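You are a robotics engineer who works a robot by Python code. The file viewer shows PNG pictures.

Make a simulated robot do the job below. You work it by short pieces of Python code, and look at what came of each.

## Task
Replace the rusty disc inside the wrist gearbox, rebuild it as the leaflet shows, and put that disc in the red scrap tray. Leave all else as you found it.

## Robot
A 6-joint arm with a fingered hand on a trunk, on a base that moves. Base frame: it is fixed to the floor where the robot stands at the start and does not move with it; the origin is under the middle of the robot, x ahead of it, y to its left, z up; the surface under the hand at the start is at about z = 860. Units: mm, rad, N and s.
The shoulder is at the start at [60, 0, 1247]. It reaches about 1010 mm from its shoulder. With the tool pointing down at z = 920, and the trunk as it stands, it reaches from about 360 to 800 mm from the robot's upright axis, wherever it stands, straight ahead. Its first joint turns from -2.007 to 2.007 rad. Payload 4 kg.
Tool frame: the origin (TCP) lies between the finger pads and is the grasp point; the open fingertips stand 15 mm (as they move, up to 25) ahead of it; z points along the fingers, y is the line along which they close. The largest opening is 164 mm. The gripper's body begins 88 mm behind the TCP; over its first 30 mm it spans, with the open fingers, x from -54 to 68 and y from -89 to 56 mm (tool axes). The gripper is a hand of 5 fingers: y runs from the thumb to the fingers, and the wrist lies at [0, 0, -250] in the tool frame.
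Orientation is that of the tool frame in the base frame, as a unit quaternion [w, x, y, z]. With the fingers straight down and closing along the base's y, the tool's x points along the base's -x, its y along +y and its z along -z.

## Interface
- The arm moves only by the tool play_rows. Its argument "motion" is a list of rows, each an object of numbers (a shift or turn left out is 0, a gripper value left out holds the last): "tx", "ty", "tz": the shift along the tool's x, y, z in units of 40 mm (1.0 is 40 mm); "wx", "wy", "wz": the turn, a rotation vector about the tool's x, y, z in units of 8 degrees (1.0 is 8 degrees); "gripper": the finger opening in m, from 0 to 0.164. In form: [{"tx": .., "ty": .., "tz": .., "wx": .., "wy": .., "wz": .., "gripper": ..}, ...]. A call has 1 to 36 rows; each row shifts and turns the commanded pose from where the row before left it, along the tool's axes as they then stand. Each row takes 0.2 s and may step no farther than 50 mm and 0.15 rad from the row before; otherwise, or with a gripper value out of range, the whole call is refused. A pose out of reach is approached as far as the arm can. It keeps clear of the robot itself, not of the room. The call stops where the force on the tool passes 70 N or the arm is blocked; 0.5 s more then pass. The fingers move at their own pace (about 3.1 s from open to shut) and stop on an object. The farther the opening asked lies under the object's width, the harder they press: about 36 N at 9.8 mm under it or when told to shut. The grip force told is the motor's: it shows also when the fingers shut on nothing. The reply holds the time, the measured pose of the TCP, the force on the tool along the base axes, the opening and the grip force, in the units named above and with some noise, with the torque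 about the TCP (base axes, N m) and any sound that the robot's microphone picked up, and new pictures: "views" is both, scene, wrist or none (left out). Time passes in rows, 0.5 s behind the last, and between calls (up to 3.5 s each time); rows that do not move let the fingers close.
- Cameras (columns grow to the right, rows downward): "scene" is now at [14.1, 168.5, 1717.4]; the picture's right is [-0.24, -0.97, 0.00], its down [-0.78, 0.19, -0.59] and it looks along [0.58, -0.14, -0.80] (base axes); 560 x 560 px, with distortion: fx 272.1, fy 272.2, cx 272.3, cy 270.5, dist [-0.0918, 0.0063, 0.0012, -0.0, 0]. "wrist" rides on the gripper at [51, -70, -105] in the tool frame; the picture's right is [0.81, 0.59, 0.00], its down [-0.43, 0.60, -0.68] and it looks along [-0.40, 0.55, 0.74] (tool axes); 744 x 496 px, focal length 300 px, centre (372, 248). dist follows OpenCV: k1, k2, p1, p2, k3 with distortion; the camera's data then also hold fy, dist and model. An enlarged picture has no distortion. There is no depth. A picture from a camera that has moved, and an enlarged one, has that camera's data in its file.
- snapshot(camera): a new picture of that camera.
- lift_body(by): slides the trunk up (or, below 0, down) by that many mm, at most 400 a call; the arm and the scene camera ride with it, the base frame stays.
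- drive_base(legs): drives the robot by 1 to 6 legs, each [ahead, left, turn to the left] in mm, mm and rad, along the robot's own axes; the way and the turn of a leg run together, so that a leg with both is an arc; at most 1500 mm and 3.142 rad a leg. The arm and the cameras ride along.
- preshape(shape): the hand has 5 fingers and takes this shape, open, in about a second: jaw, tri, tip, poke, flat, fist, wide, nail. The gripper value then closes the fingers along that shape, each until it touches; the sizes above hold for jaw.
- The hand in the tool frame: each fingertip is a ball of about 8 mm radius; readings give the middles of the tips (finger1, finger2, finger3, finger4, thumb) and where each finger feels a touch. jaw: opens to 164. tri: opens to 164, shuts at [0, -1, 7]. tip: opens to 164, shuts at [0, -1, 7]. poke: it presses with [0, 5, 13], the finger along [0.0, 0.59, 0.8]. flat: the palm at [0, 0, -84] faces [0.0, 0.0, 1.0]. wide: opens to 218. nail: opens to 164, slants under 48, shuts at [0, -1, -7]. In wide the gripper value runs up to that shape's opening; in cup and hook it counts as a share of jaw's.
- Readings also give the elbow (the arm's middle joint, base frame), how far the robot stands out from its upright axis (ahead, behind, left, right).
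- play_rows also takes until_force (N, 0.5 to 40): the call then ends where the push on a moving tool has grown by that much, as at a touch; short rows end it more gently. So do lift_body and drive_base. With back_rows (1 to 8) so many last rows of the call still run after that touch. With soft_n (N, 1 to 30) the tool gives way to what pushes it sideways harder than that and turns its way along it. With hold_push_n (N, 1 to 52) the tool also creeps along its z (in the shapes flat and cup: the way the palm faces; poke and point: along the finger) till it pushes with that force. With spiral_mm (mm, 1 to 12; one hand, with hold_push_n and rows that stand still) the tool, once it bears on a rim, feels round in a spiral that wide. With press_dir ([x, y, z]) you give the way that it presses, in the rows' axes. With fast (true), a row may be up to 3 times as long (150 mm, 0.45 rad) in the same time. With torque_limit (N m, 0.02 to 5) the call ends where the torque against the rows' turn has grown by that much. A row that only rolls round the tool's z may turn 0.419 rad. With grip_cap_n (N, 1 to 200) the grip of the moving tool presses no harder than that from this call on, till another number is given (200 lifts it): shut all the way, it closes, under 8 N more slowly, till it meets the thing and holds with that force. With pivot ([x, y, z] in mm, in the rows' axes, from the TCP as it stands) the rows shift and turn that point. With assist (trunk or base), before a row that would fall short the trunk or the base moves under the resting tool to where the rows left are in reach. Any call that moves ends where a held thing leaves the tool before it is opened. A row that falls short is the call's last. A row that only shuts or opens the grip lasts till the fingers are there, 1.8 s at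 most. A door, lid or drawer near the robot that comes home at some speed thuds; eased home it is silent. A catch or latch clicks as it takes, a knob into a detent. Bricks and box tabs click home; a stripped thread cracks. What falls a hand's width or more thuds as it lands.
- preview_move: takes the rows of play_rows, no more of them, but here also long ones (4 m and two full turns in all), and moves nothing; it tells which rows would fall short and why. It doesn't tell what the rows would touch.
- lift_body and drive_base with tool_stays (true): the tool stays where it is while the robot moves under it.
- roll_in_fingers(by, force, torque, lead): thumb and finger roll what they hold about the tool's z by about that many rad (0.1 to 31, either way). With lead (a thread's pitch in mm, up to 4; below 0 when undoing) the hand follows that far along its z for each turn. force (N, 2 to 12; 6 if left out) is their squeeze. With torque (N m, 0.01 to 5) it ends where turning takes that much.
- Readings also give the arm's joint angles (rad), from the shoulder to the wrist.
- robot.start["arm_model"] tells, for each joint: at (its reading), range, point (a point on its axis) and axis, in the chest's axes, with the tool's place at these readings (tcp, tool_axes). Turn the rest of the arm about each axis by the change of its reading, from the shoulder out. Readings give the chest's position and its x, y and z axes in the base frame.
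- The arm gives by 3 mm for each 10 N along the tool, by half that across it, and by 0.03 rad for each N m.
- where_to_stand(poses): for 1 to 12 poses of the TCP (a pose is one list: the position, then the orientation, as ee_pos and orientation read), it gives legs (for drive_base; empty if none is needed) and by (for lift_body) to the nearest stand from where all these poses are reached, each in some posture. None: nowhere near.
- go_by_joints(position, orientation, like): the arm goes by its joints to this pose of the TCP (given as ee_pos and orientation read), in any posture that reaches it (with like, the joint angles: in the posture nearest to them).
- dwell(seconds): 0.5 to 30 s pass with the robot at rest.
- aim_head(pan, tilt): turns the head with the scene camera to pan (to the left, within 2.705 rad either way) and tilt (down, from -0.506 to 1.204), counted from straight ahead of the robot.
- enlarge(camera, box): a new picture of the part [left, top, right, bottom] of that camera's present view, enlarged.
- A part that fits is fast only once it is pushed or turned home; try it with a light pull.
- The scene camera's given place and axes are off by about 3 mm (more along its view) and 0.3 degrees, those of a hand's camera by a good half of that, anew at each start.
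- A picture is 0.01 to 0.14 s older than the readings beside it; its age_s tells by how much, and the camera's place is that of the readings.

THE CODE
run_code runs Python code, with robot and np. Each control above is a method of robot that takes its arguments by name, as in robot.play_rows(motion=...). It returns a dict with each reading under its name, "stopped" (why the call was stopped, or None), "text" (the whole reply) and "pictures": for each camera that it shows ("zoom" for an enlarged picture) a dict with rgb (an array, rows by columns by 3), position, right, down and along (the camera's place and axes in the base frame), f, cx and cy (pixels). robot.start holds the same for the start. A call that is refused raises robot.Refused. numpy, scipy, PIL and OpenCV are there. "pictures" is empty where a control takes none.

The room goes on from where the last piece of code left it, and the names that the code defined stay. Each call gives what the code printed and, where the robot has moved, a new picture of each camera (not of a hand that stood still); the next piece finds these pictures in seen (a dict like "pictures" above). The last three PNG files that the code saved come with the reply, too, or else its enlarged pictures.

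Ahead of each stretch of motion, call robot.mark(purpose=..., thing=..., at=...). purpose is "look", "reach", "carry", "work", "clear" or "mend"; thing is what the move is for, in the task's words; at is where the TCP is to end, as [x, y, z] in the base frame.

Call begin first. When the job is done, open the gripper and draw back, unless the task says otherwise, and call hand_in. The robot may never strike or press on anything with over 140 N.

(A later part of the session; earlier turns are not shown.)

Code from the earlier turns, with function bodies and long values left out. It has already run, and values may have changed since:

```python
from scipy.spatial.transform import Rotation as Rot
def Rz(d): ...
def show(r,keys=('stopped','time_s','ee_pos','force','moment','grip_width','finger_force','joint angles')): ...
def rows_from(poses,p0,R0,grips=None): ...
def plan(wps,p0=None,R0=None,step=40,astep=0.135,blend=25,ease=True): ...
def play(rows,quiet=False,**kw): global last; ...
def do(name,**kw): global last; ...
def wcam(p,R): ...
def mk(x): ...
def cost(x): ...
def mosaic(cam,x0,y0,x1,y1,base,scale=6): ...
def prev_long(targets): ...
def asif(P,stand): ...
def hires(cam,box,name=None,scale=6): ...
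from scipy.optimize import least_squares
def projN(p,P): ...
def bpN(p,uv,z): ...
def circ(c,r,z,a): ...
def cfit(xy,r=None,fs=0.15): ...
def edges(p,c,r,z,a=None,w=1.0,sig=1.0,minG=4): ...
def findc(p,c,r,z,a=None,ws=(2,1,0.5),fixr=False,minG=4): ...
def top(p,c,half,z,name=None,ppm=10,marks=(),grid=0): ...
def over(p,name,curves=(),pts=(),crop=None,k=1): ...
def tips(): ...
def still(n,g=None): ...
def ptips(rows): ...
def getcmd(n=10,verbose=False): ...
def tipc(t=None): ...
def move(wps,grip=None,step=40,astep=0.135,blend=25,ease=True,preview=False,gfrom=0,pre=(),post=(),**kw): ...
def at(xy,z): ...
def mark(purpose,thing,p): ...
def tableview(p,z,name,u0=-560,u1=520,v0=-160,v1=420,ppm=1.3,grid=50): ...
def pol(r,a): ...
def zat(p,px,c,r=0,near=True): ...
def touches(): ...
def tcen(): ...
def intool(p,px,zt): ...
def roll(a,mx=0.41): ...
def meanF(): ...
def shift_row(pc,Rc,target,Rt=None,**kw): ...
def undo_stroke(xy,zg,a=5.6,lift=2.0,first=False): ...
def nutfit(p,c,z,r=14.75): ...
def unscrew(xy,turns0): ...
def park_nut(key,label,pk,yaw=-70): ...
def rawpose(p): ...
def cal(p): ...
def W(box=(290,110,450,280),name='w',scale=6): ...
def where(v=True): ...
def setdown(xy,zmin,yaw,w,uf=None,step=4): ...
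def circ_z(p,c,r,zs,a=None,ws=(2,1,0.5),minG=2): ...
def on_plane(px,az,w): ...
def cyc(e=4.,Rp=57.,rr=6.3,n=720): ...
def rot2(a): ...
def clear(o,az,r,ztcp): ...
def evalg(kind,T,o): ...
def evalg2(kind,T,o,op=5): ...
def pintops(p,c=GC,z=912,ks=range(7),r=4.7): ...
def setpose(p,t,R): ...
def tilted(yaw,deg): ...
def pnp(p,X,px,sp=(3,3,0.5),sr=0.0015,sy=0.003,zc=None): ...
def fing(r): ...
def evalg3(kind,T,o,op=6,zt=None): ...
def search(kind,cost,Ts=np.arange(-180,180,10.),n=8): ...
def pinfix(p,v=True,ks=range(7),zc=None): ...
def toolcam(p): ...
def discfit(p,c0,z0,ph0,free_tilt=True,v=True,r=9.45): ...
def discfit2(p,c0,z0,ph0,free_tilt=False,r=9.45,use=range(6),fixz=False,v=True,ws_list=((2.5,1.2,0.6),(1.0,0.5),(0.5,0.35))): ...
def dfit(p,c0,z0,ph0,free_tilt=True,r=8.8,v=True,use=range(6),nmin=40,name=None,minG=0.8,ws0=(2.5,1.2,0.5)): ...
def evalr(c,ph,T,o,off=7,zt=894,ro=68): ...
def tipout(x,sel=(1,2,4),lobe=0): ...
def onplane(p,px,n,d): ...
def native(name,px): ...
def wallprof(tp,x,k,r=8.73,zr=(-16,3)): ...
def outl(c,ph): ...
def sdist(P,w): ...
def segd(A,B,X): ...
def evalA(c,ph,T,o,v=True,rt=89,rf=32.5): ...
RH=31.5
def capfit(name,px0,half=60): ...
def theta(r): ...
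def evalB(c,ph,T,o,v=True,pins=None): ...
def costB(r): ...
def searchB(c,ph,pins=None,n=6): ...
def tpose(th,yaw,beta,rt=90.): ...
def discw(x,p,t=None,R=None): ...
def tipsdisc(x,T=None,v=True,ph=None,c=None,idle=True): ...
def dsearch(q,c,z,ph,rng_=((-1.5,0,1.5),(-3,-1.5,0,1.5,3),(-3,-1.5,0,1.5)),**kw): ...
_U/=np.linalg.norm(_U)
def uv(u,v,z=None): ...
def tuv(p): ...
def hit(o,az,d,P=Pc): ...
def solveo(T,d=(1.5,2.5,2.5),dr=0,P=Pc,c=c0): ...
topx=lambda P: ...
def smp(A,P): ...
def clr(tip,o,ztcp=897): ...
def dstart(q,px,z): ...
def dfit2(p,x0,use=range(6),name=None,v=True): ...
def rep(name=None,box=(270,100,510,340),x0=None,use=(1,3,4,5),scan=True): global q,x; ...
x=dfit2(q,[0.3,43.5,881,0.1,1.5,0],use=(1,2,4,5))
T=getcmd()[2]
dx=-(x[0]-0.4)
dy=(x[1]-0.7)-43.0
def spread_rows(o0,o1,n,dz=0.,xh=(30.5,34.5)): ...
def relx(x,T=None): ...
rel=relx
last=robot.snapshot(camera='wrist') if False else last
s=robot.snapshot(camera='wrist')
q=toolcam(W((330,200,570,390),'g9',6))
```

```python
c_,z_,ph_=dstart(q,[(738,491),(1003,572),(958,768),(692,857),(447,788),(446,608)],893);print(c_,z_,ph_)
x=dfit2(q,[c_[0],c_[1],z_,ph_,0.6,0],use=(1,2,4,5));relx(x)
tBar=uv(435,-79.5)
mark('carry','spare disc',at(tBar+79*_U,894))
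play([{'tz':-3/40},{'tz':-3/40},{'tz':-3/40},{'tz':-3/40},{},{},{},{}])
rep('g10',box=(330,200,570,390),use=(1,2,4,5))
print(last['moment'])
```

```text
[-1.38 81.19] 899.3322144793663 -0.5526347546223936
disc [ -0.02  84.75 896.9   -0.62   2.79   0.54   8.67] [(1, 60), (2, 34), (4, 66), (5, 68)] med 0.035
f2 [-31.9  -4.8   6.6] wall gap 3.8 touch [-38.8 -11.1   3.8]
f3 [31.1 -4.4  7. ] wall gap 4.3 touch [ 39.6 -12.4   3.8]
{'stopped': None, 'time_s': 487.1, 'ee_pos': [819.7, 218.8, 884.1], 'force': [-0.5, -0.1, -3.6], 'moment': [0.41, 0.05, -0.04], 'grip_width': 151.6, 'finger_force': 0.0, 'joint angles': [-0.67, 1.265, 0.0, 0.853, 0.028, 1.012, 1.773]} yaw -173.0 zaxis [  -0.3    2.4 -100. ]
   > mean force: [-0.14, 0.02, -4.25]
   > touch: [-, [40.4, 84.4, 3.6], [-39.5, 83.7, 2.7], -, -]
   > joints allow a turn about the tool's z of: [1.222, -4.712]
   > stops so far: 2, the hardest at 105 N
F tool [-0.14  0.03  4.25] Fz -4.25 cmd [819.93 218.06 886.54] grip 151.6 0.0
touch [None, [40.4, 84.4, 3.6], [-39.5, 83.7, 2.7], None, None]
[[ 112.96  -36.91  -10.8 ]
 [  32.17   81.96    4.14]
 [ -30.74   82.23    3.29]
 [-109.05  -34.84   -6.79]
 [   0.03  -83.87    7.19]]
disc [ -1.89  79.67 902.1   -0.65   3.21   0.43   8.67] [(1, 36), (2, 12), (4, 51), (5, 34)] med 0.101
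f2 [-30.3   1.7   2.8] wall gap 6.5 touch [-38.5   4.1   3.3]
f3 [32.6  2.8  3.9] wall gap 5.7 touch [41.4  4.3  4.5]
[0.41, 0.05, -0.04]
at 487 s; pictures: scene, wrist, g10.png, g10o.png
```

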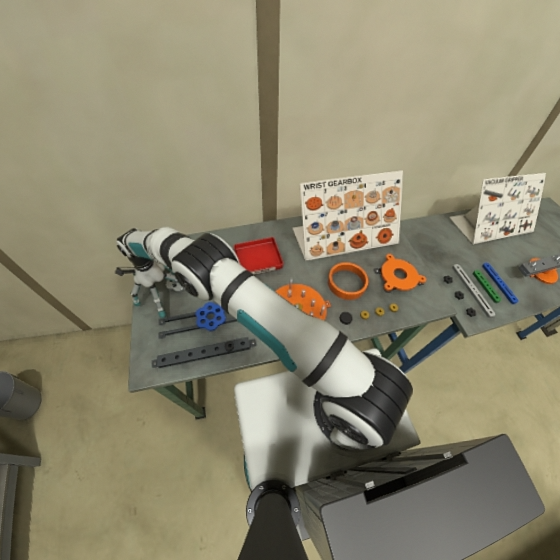

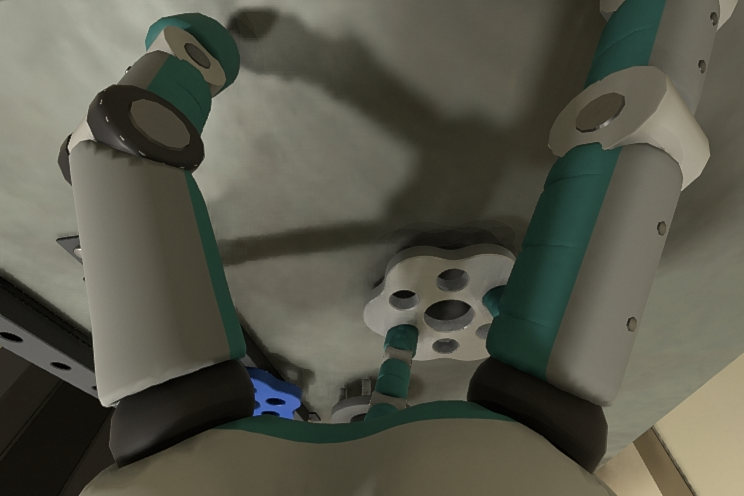

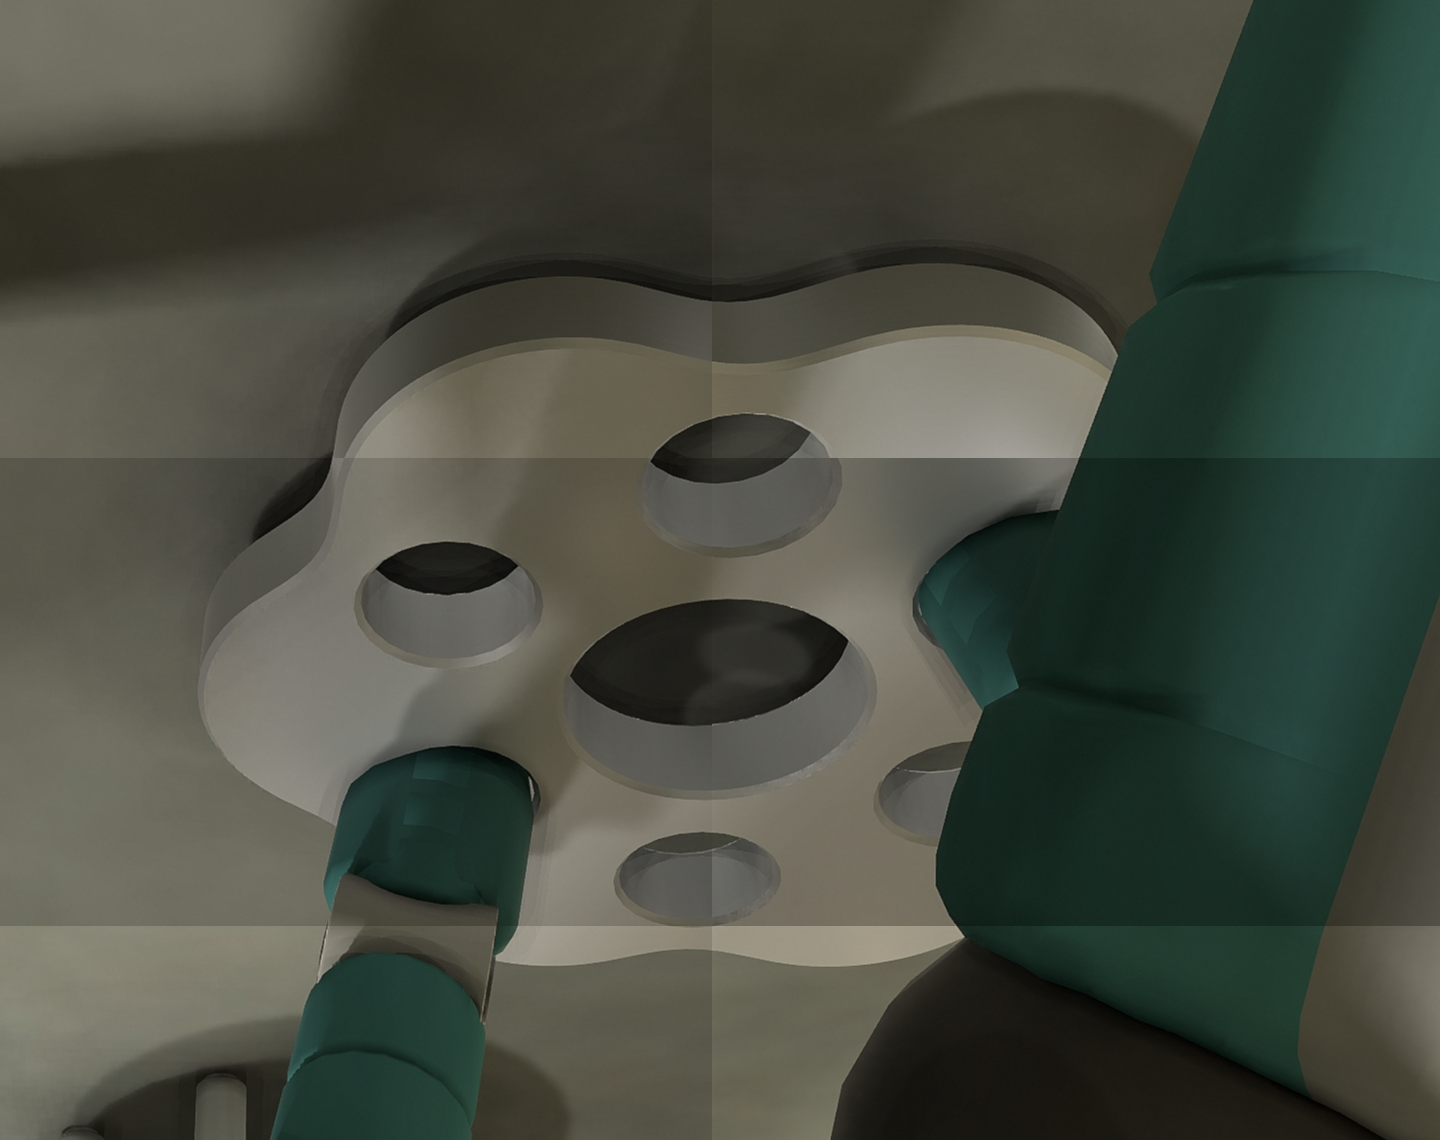

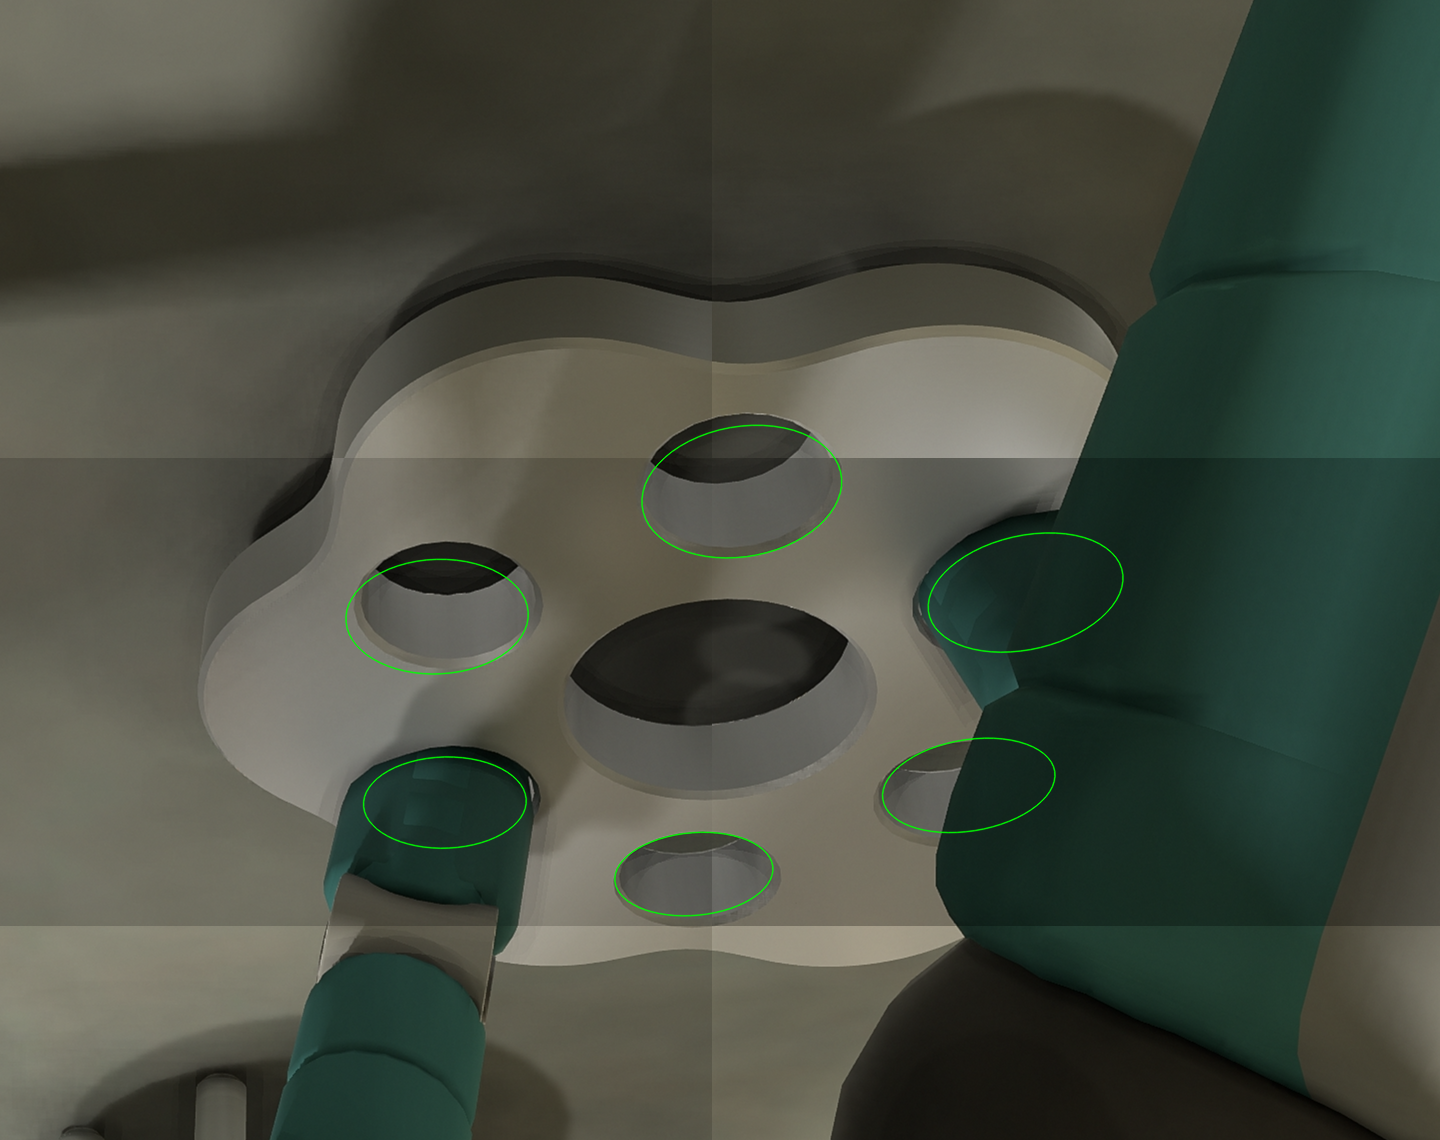

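```python
def dpnp(q,px,ks,x0):
    def f(y):
        Rr=Rot.from_rotvec([y[4]/100,y[5]/100,0]).as_matrix()
        P=np.array([y[:3]+Rr@np.r_[(rot2(y[3]+60*k)@[RH,0]) if k>=0 else [0,0],0] for k in ks]);return (projN(q,P)-np.array(px,float)).ravel()
    return least_squares(f,np.array(x0,float)).x
x0=dpnp(q,[(742,481),(449,601),(697,875),(720,694)],[5,4,2,-1],[0,84,896,0,5,0]);print(x0)
x=dfit2(q,x0,use=(1,2,4,5),name='g10o');relx(x)
t,R,pc,Rc=where();print(discw(x,q,t,R))
```

```text
[  -0.91   84.23  898.11  177.81 -305.82    8.16]
disc [   0.08   85.72  897.08  180.95 -304.97   -0.56    8.67] [(1, 19), (2, 31), (4, 42), (5, 32)] med 0.044
f2 [-32.3   4.3   9.9] wall gap 4.3 touch [-40.5   1.9   9.8]
f3 [30.7  3.4  9. ] wall gap 5.2 touch [39.4  1.5  8.9]
true [818.15 217.48 884.63] yaw -173.05 tilt [-0.14  2.27] | cmd [820.2  218.23 886.51] yaw -173.29 | true-cmd [-2.05 -0.75 -1.88]
(array([828.43, 132.47, 879.77]), array([ 0.01, -0.07, -1.  ]))
at 487 s; pictures: scene, wrist, g10o.png
```

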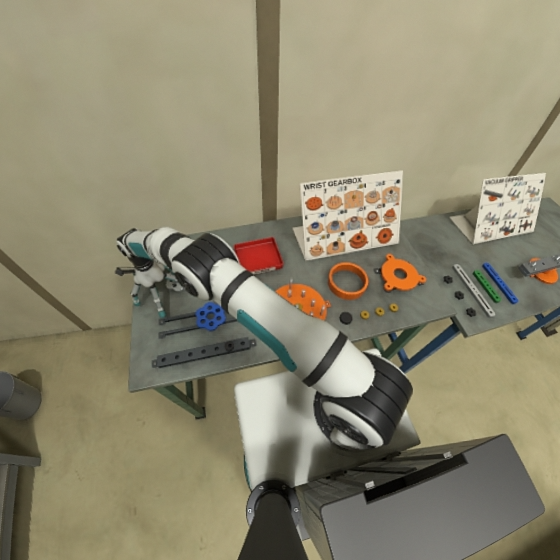

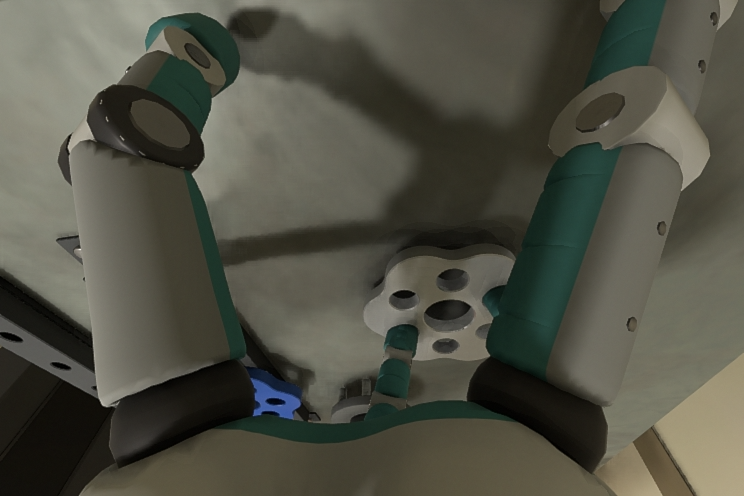

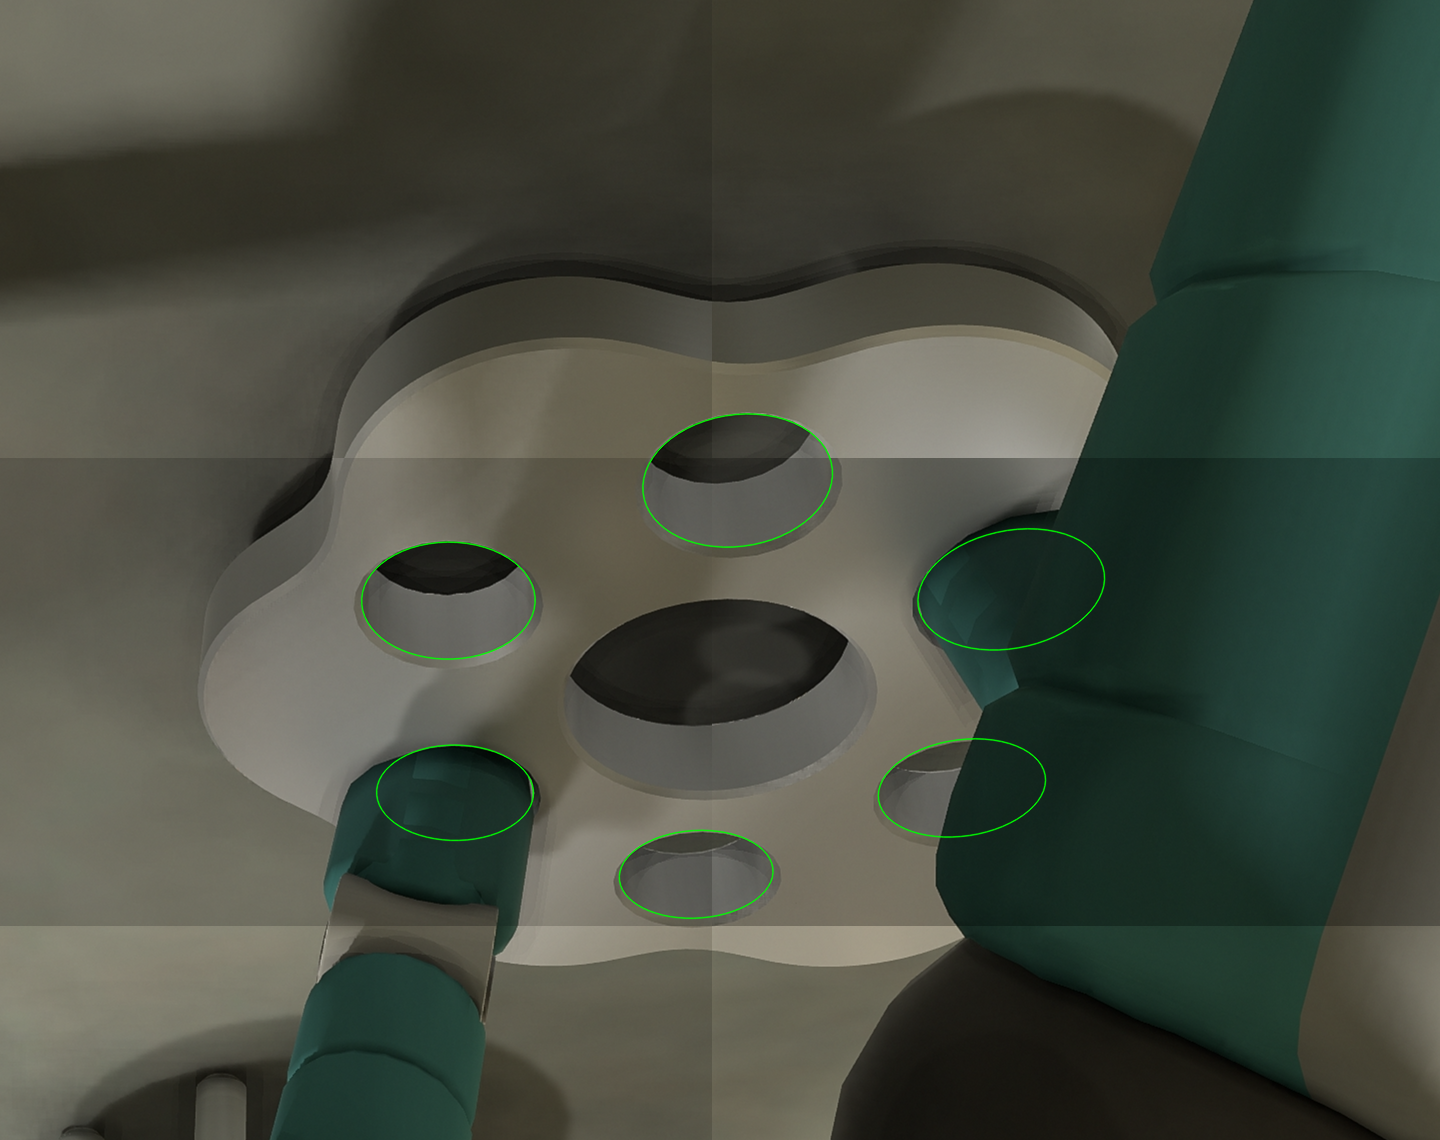

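```python
x=dfit2(q,[0.08,85.72,897.08,-0.95,9.2,0.5],use=(1,2,4,5));xa=x.copy()
def tcp_for(cdisc,zbot,R,x):
    """commanded TCP that puts the held disc's centre over cdisc with its underside at zbot"""
    d=R@np.array([-x[0],x[1]-1.3,900-x[2]-1.0]);return np.r_[np.array(cdisc)-d[:2],zbot+9.27-d[2]]
R1=tilted(-199,3.5)
t1=tcp_for(uv(405,125),882,R1,x)+[0,0,2];print(t1)
move([(t1,R1)],step=30,post=[{},{},{}])
rep('g11',box=(330,200,570,390),scan=False,use=(1,2,4,5));print(x-xa)
```

```text
disc [  0.03  85.58 897.2   -0.73   9.22   0.33   8.67] [(1, 31), (2, 19), (4, 34), (5, 40)] med 0.033
[767.92 257.   900.21]
{'stopped': None, 'time_s': 489.1, 'ee_pos': [768.6, 258.3, 898.7], 'force': [0.4, 0.1, -5.3], 'moment': [0.29, -0.12, -0.02], 'grip_width': 153.0, 'finger_force': 0.1, 'joint angles': [-0.74, 1.091, 0.0, 1.162, 0.072, 0.834, 2.264]} yaw 161.0 zaxis [  2.7   6.6 -99.7]
   > mean force: [-0.09, 0.02, -4.68]
   > touch: [-, [39.2, 84.6, 4.2], [-40.2, 85.1, 4.9], -, -]
   > joints allow a turn about the tool's z of: [0.698, -5.236]
   > stops so far: 2, the hardest at 105 N
F tool [-0.09  0.29  4.67] Fz -4.68 cmd [768.17 256.92 900.03] grip 153.0 0.1
touch [None, [39.2, 84.6, 4.2], [-40.2, 85.1, 4.9], None, None]
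[[ 113.    -37.1   -10.95]
 [  31.01   81.06    4.17]
 [ -31.96   81.9     4.03]
 [-108.91  -34.81   -6.93]
 [   0.    -83.91    6.88]]
disc [ -0.34  82.89 899.44  -0.13  12.02   4.78   8.67] [(1, 29), (2, 16), (4, 28), (5, 40)] med 0.170
f2 [-30.5  -2.4   4.4] wall gap 6.1 touch [-38.6   1.1   3.6]
f3 [32.4 -1.2  7.5] wall gap 7.1 touch [40.7  1.9  6.6]
[-0.37 -2.69  2.24  0.6   2.8   4.45  0.  ]
at 489 s; pictures: scene, wrist, g11.png, g11o.png
```

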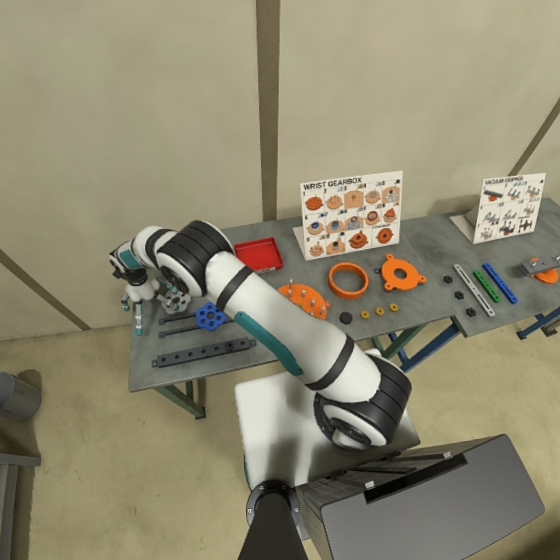

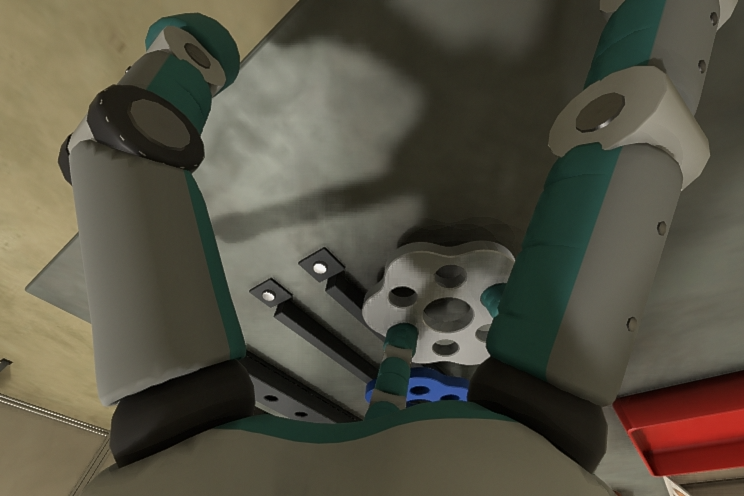

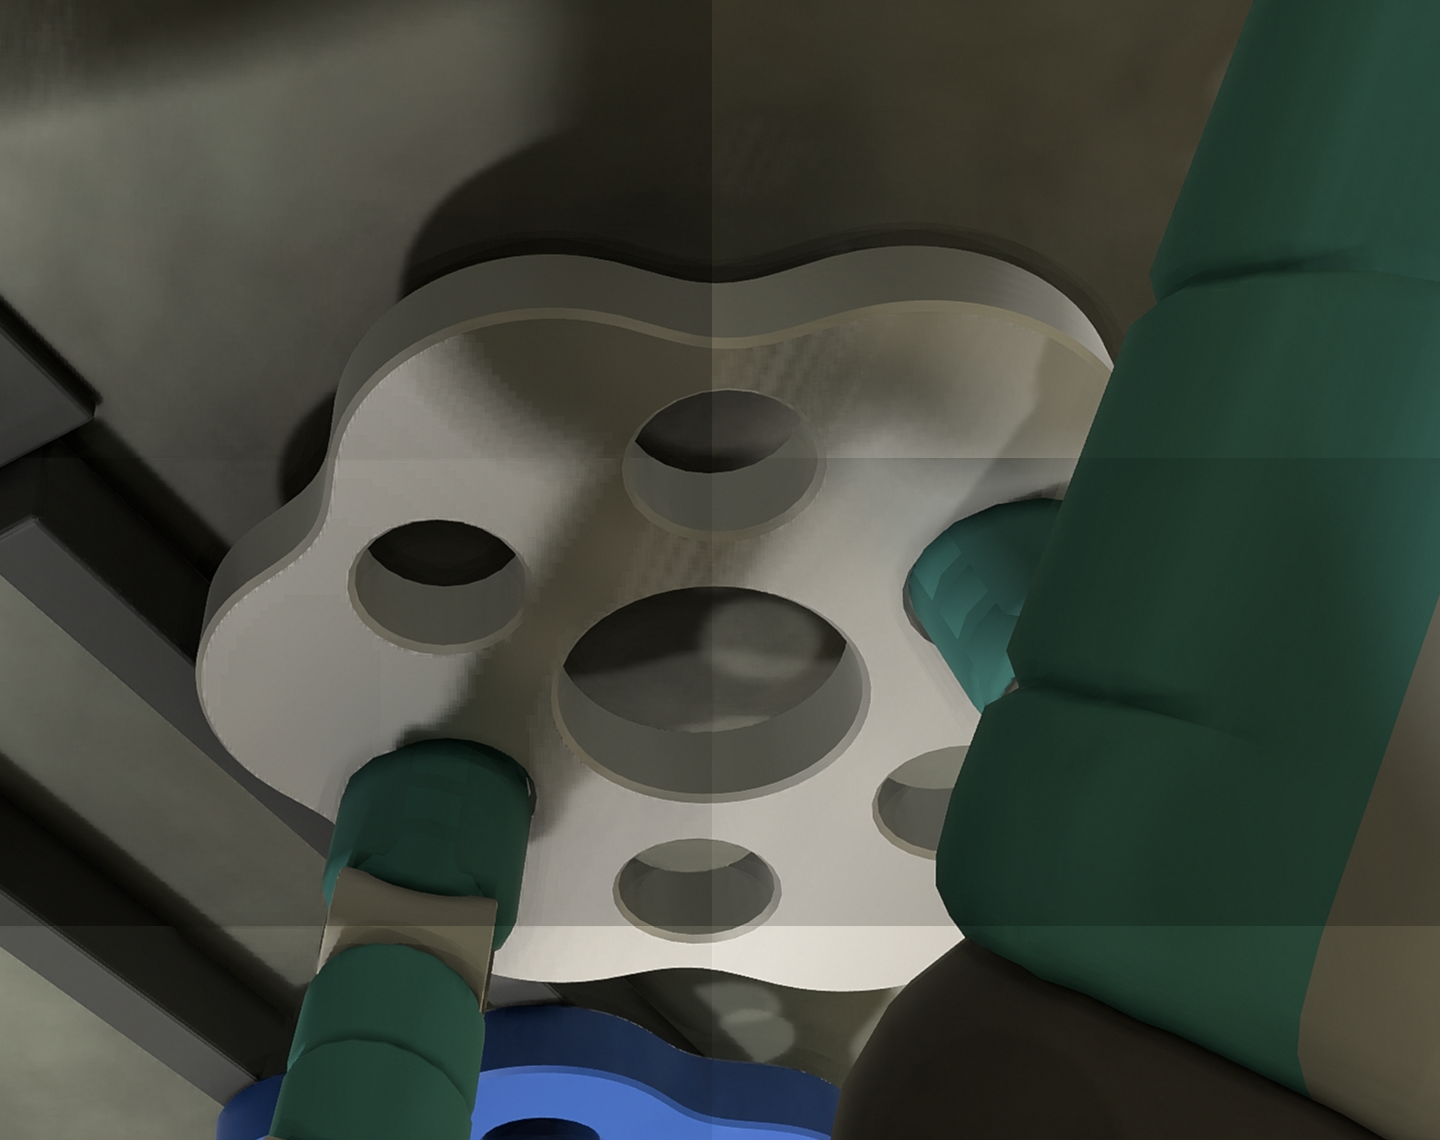

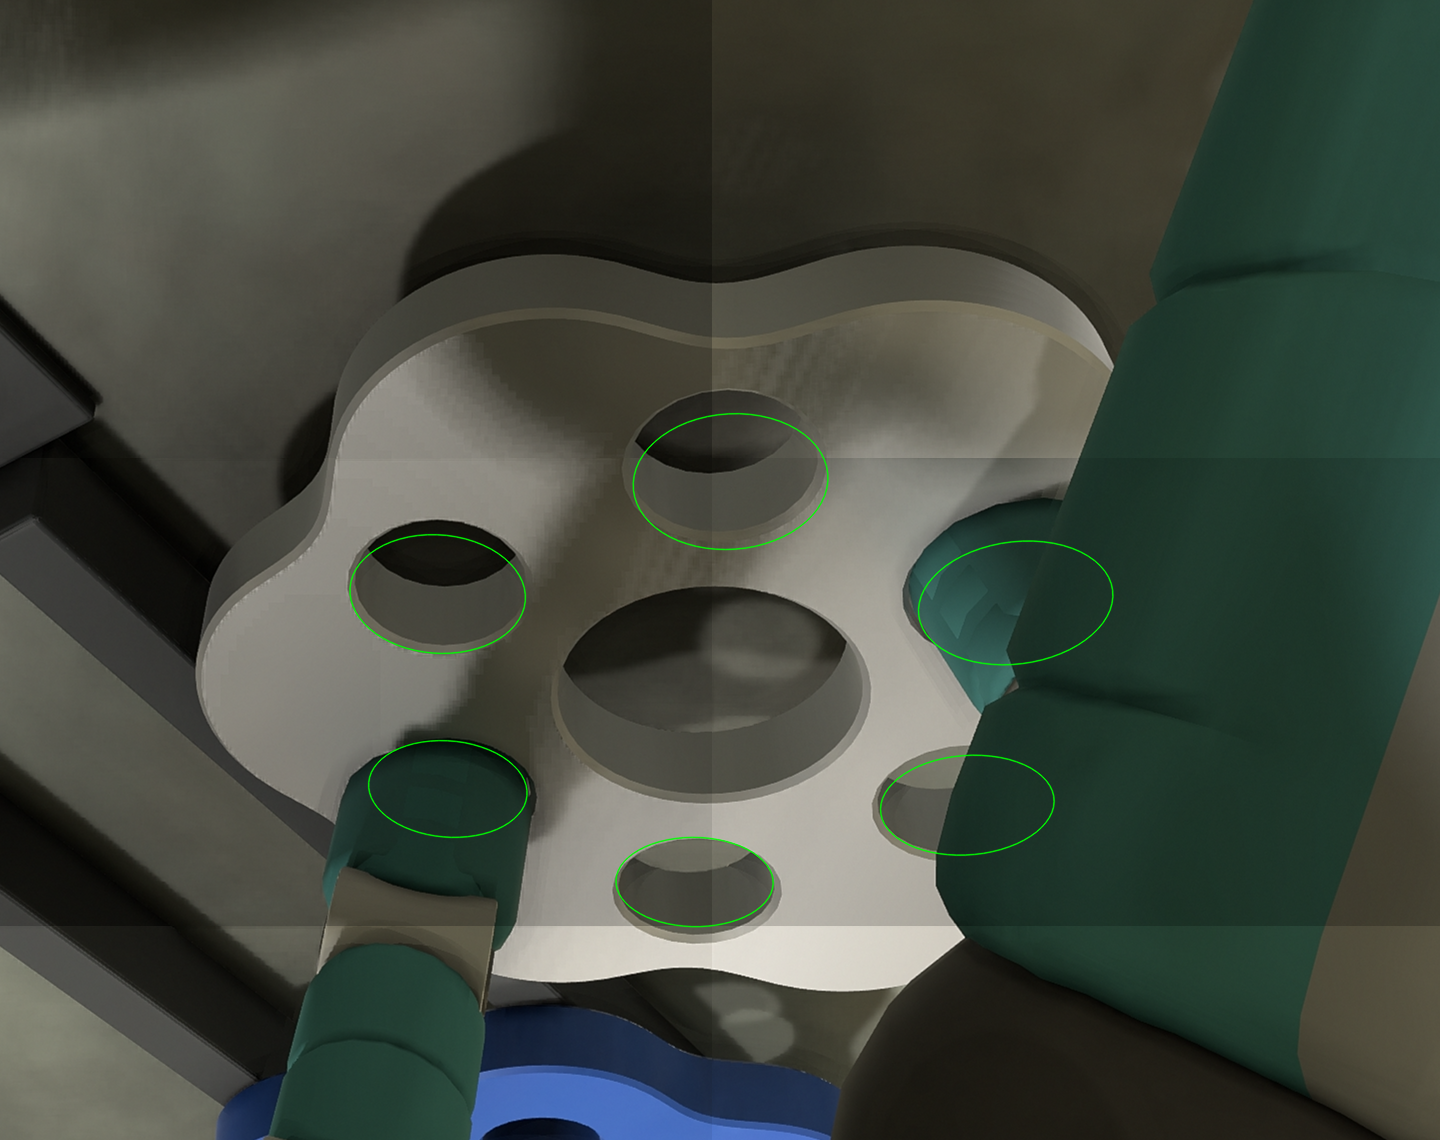

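```python
x0=dpnp(q,[(723,461),(440,582),(697,886),(711,690)],[5,4,2,-1],[0,85,897,0,15,0]);print(x0)
x0=dpnp(q,[(723,461),(440,582),(697,886),(711,690)],[4,5,1,-1],[0,85,897,0,15,0]);print(x0)
x=dfit2(q,x0,use=(1,2,4,5),name='g11o');relx(x)
t,R=rawpose(robot.snapshot(camera='wrist')['pictures']['wrist']);print(discw(x,q,t,R),R[:,1])
```

```text
[   0.1    84.88  896.74  182.39 -297.     -6.59]
[  0.1   84.88 896.74   0.15  17.08   0.38]
disc [  0.58  85.5  896.4    0.01  17.32   0.11   8.67] [(1, 29), (2, 15), (4, 30), (5, 33)] med 0.032
f2 [-31.5  -4.5   9.7] wall gap 4.2 touch [-39.8  -1.    8.8]
f3 [31.7 -3.4  9.5] wall gap 5.3 touch [39.6 -0.6  8.1]
(array([739.01, 178.54, 888.63]), array([0.03, 0.1 , 1.  ])) [-0.32 -0.94 -0.07]
at 489 s; pictures: scene, wrist, g11o.png
```

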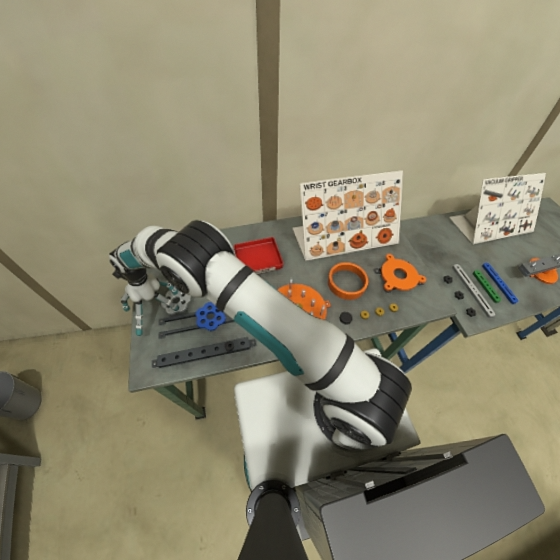

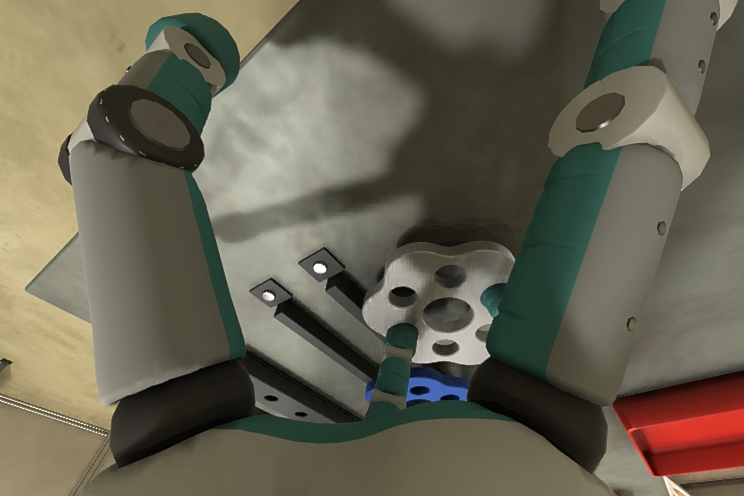

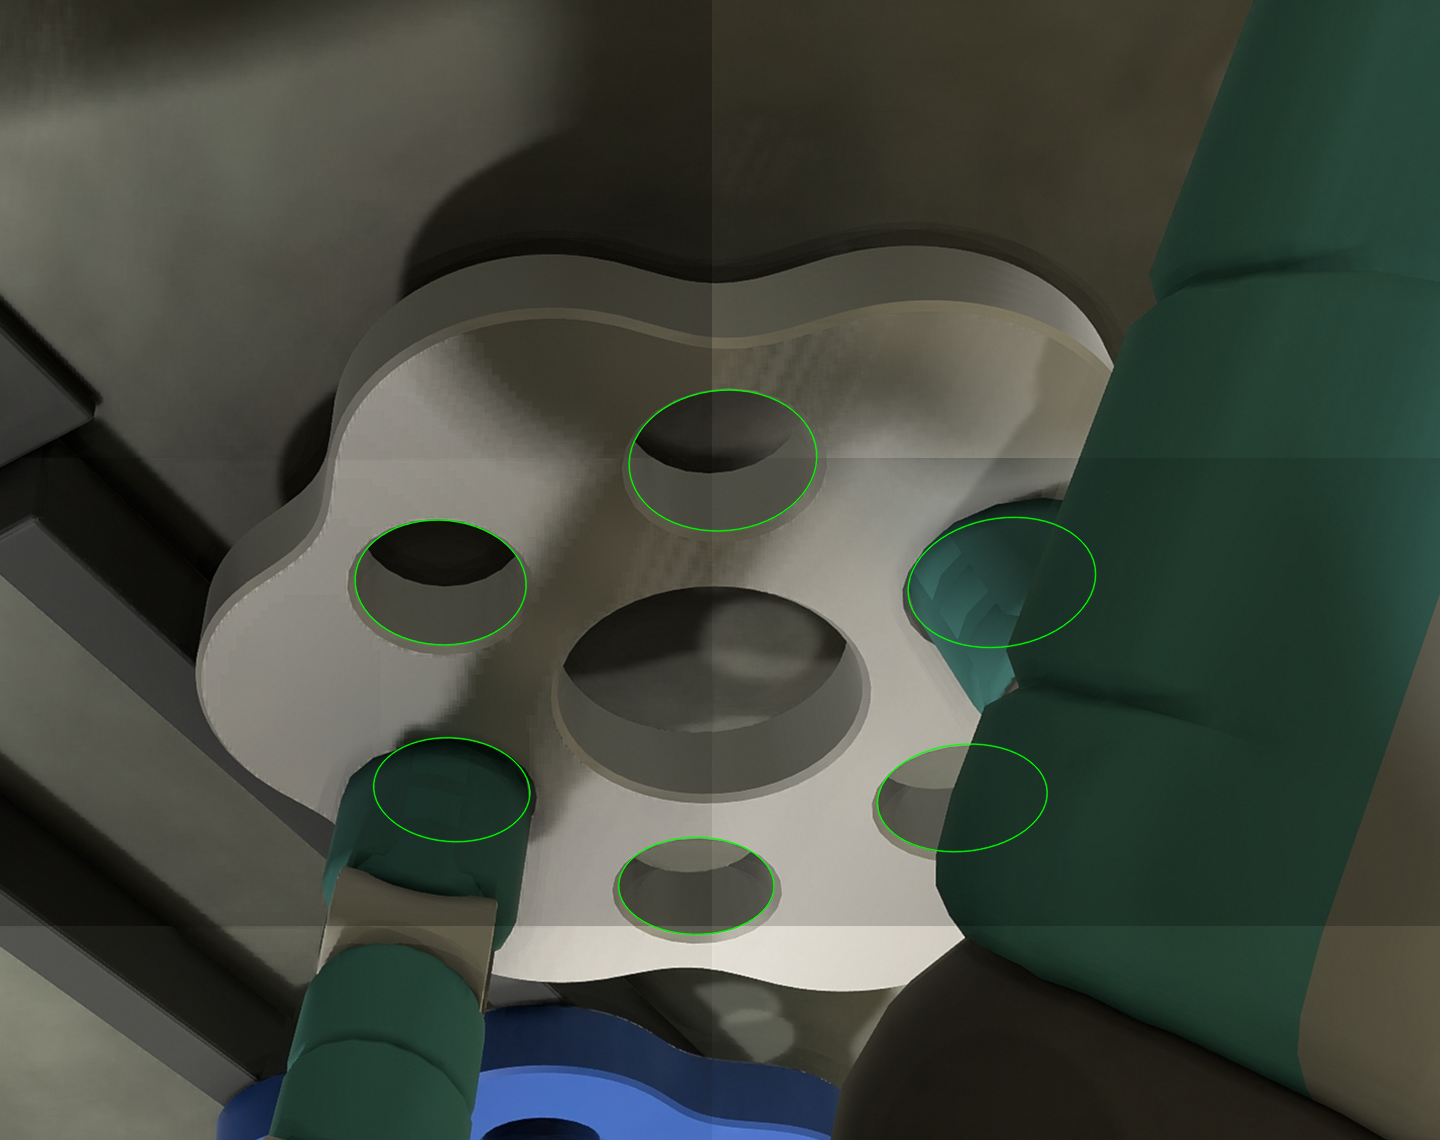

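```python
p=W((230,220,450,420),'g12',6)
cur=[np.array([uv(u_,v_,871.5) for u_ in (330,450)]) for v_ in (7,17,58,68)]+[np.array([uv(450,v_,871.5) for v_ in (0,75)])]
over(p,'g12o',curves=cur)
```

```text
at 489 s; pictures: g12.png, g12o.png
```

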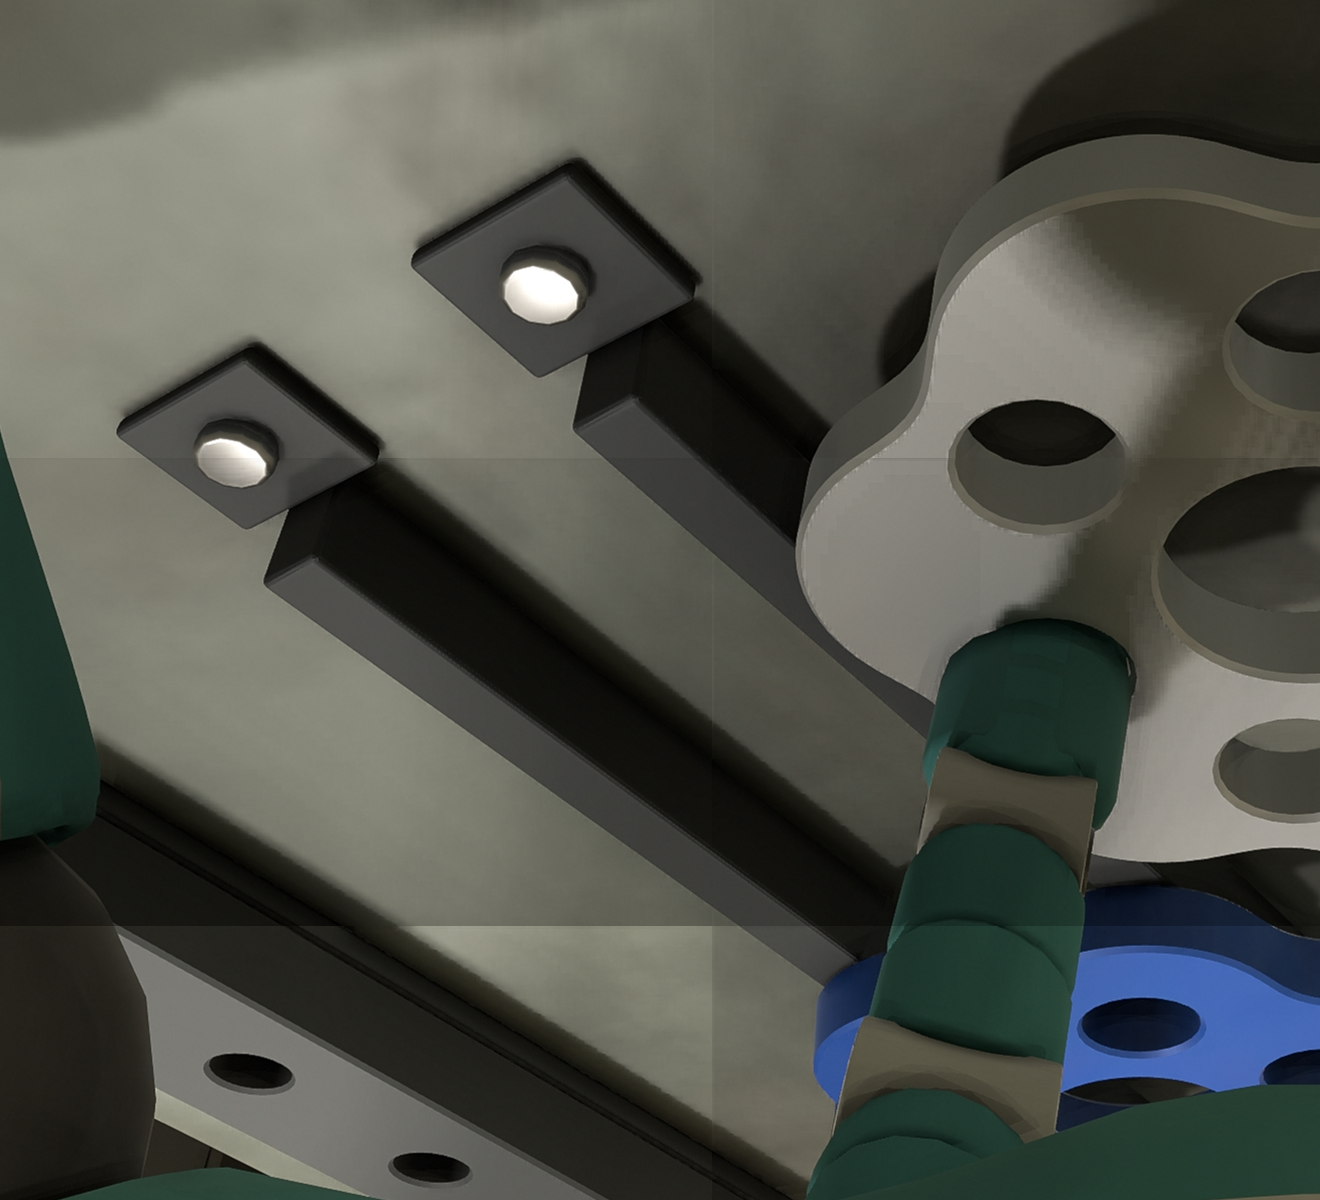

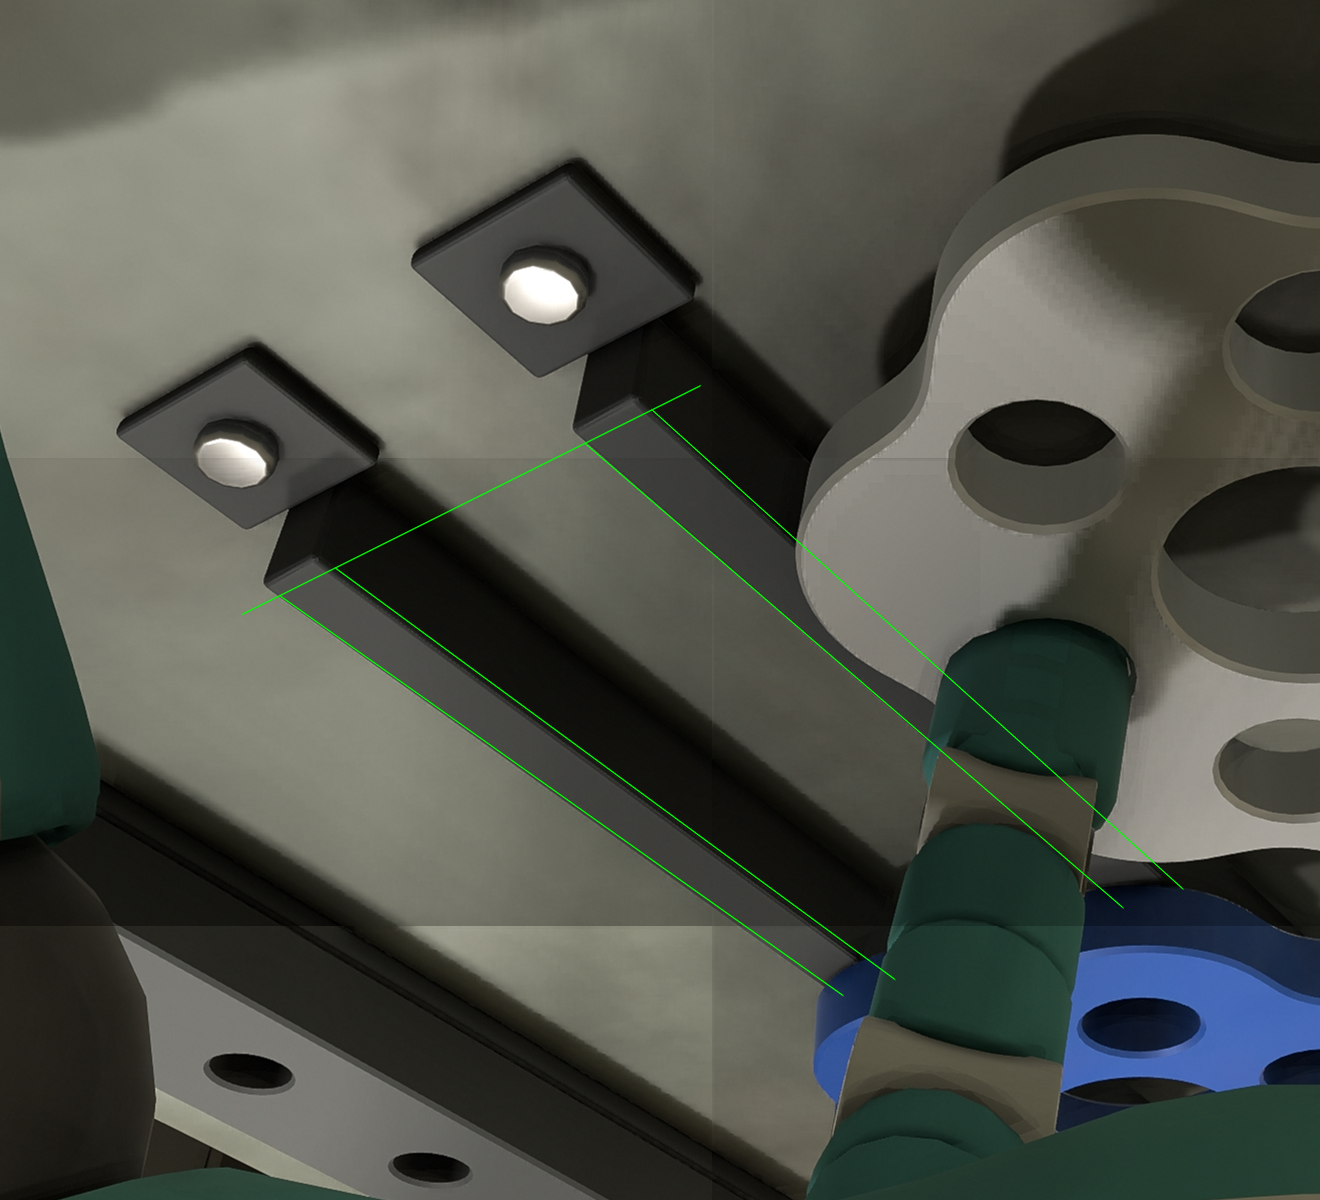

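```python
R2=tilted(-199.2,2.0)
cRl=uv(424,32)
t2=tcp_for(cRl,871.5,R2,x);print(t2)
mark('carry','spare disc',t2)
move([(t2+[0,0,13],R2),(t2+[0,0,8],R2)],step=25,blend=6)
move([(t2+[0,0,-2],R2)],step=3,until_force=4.2)
rep('g13',box=(330,200,570,390),x0=[0.3,85.5,896.5,0,4.5,0],use=(1,2,4,5))
t,R=rawpose(robot.snapshot(camera='wrist')['pictures']['wrist']);cw,nw=discw(x,q,t,R);print(cw,nw,tuv(cw))
```

```text
[686.99 305.03 886.3 ]
{'stopped': None, 'time_s': 490.6, 'ee_pos': [687.5, 306.9, 892.9], 'force': [-0.8, 0.0, -4.0], 'moment': [0.33, -0.12, 0.0], 'grip_width': 152.2, 'finger_force': 0.1, 'joint angles': [-0.867, 0.988, 0.0, 1.386, 0.047, 0.733, 2.405]} yaw 160.9 zaxis [  1.2   4.5 -99.9]
   > touch: [-, [39.9, 84.4, 3.6], [-39.2, 83.9, 3.6], -, -]
   > joints allow a turn about the tool's z of: [0.524, -5.411]
   > stops so far: 2, the hardest at 105 N
{'stopped': "stopped in row 5: the force on the tool changed by as much as was asked; the commanded pose now lies on the row's line, as far along as the tool got", 'time_s': 492.1, 'ee_pos': [687.0, 305.7, 888.2], 'force': [-0.6, -0.7, 1.9], 'moment': [-0.05, -0.04, -0.01], 'grip_width': 151.6, 'finger_force': 0.0, 'joint angles': [-0.871, 1.004, 0.0, 1.368, 0.033, 0.744, 2.419]} yaw 160.9 zaxis [  0.9   3.1 -99.9]
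   > touch: [-, [38.9, 84.3, 4.4], [-40.3, 84.1, 2.7], -, -]
   > joints allow a turn about the tool's z of: [0.524, -5.411]
   > stops so far: 2, the hardest at 105 N
   > stopped in row 5: the force on the tool changed by as much as was asked; the commanded pose now lies on the row's line, as far along as the tool got
F tool [-0.33  0.79 -1.93] Fz 1.9 cmd [686.89 305.08 888.45] grip 151.6 0.0
touch [None, [38.9, 84.3, 4.4], [-40.3, 84.1, 2.7], None, None]
[[ 113.13  -36.88  -10.88]
 [  32.14   81.1     3.91]
 [ -31.9    81.91    3.87]
 [-108.89  -34.94   -7.02]
 [  -0.08  -84.07    6.89]]
disc [  0.29  85.43 896.74  -0.59   4.2    0.25   8.67] [(1, 47), (2, 21), (4, 45), (5, 49)] med 0.023
f2 [-32.4  -4.7   8.7] wall gap 3.9 touch [-39.2  -1.6   8.1]
f3 [31.6 -3.2  8.9] wall gap 5.5 touch [40.  -0.9 10. ]
[658.23 225.38 883.04] [0.   0.01 1.  ] [423.38  31.62]
at 492 s; pictures: scene, wrist, g13.png, g13o.png
```

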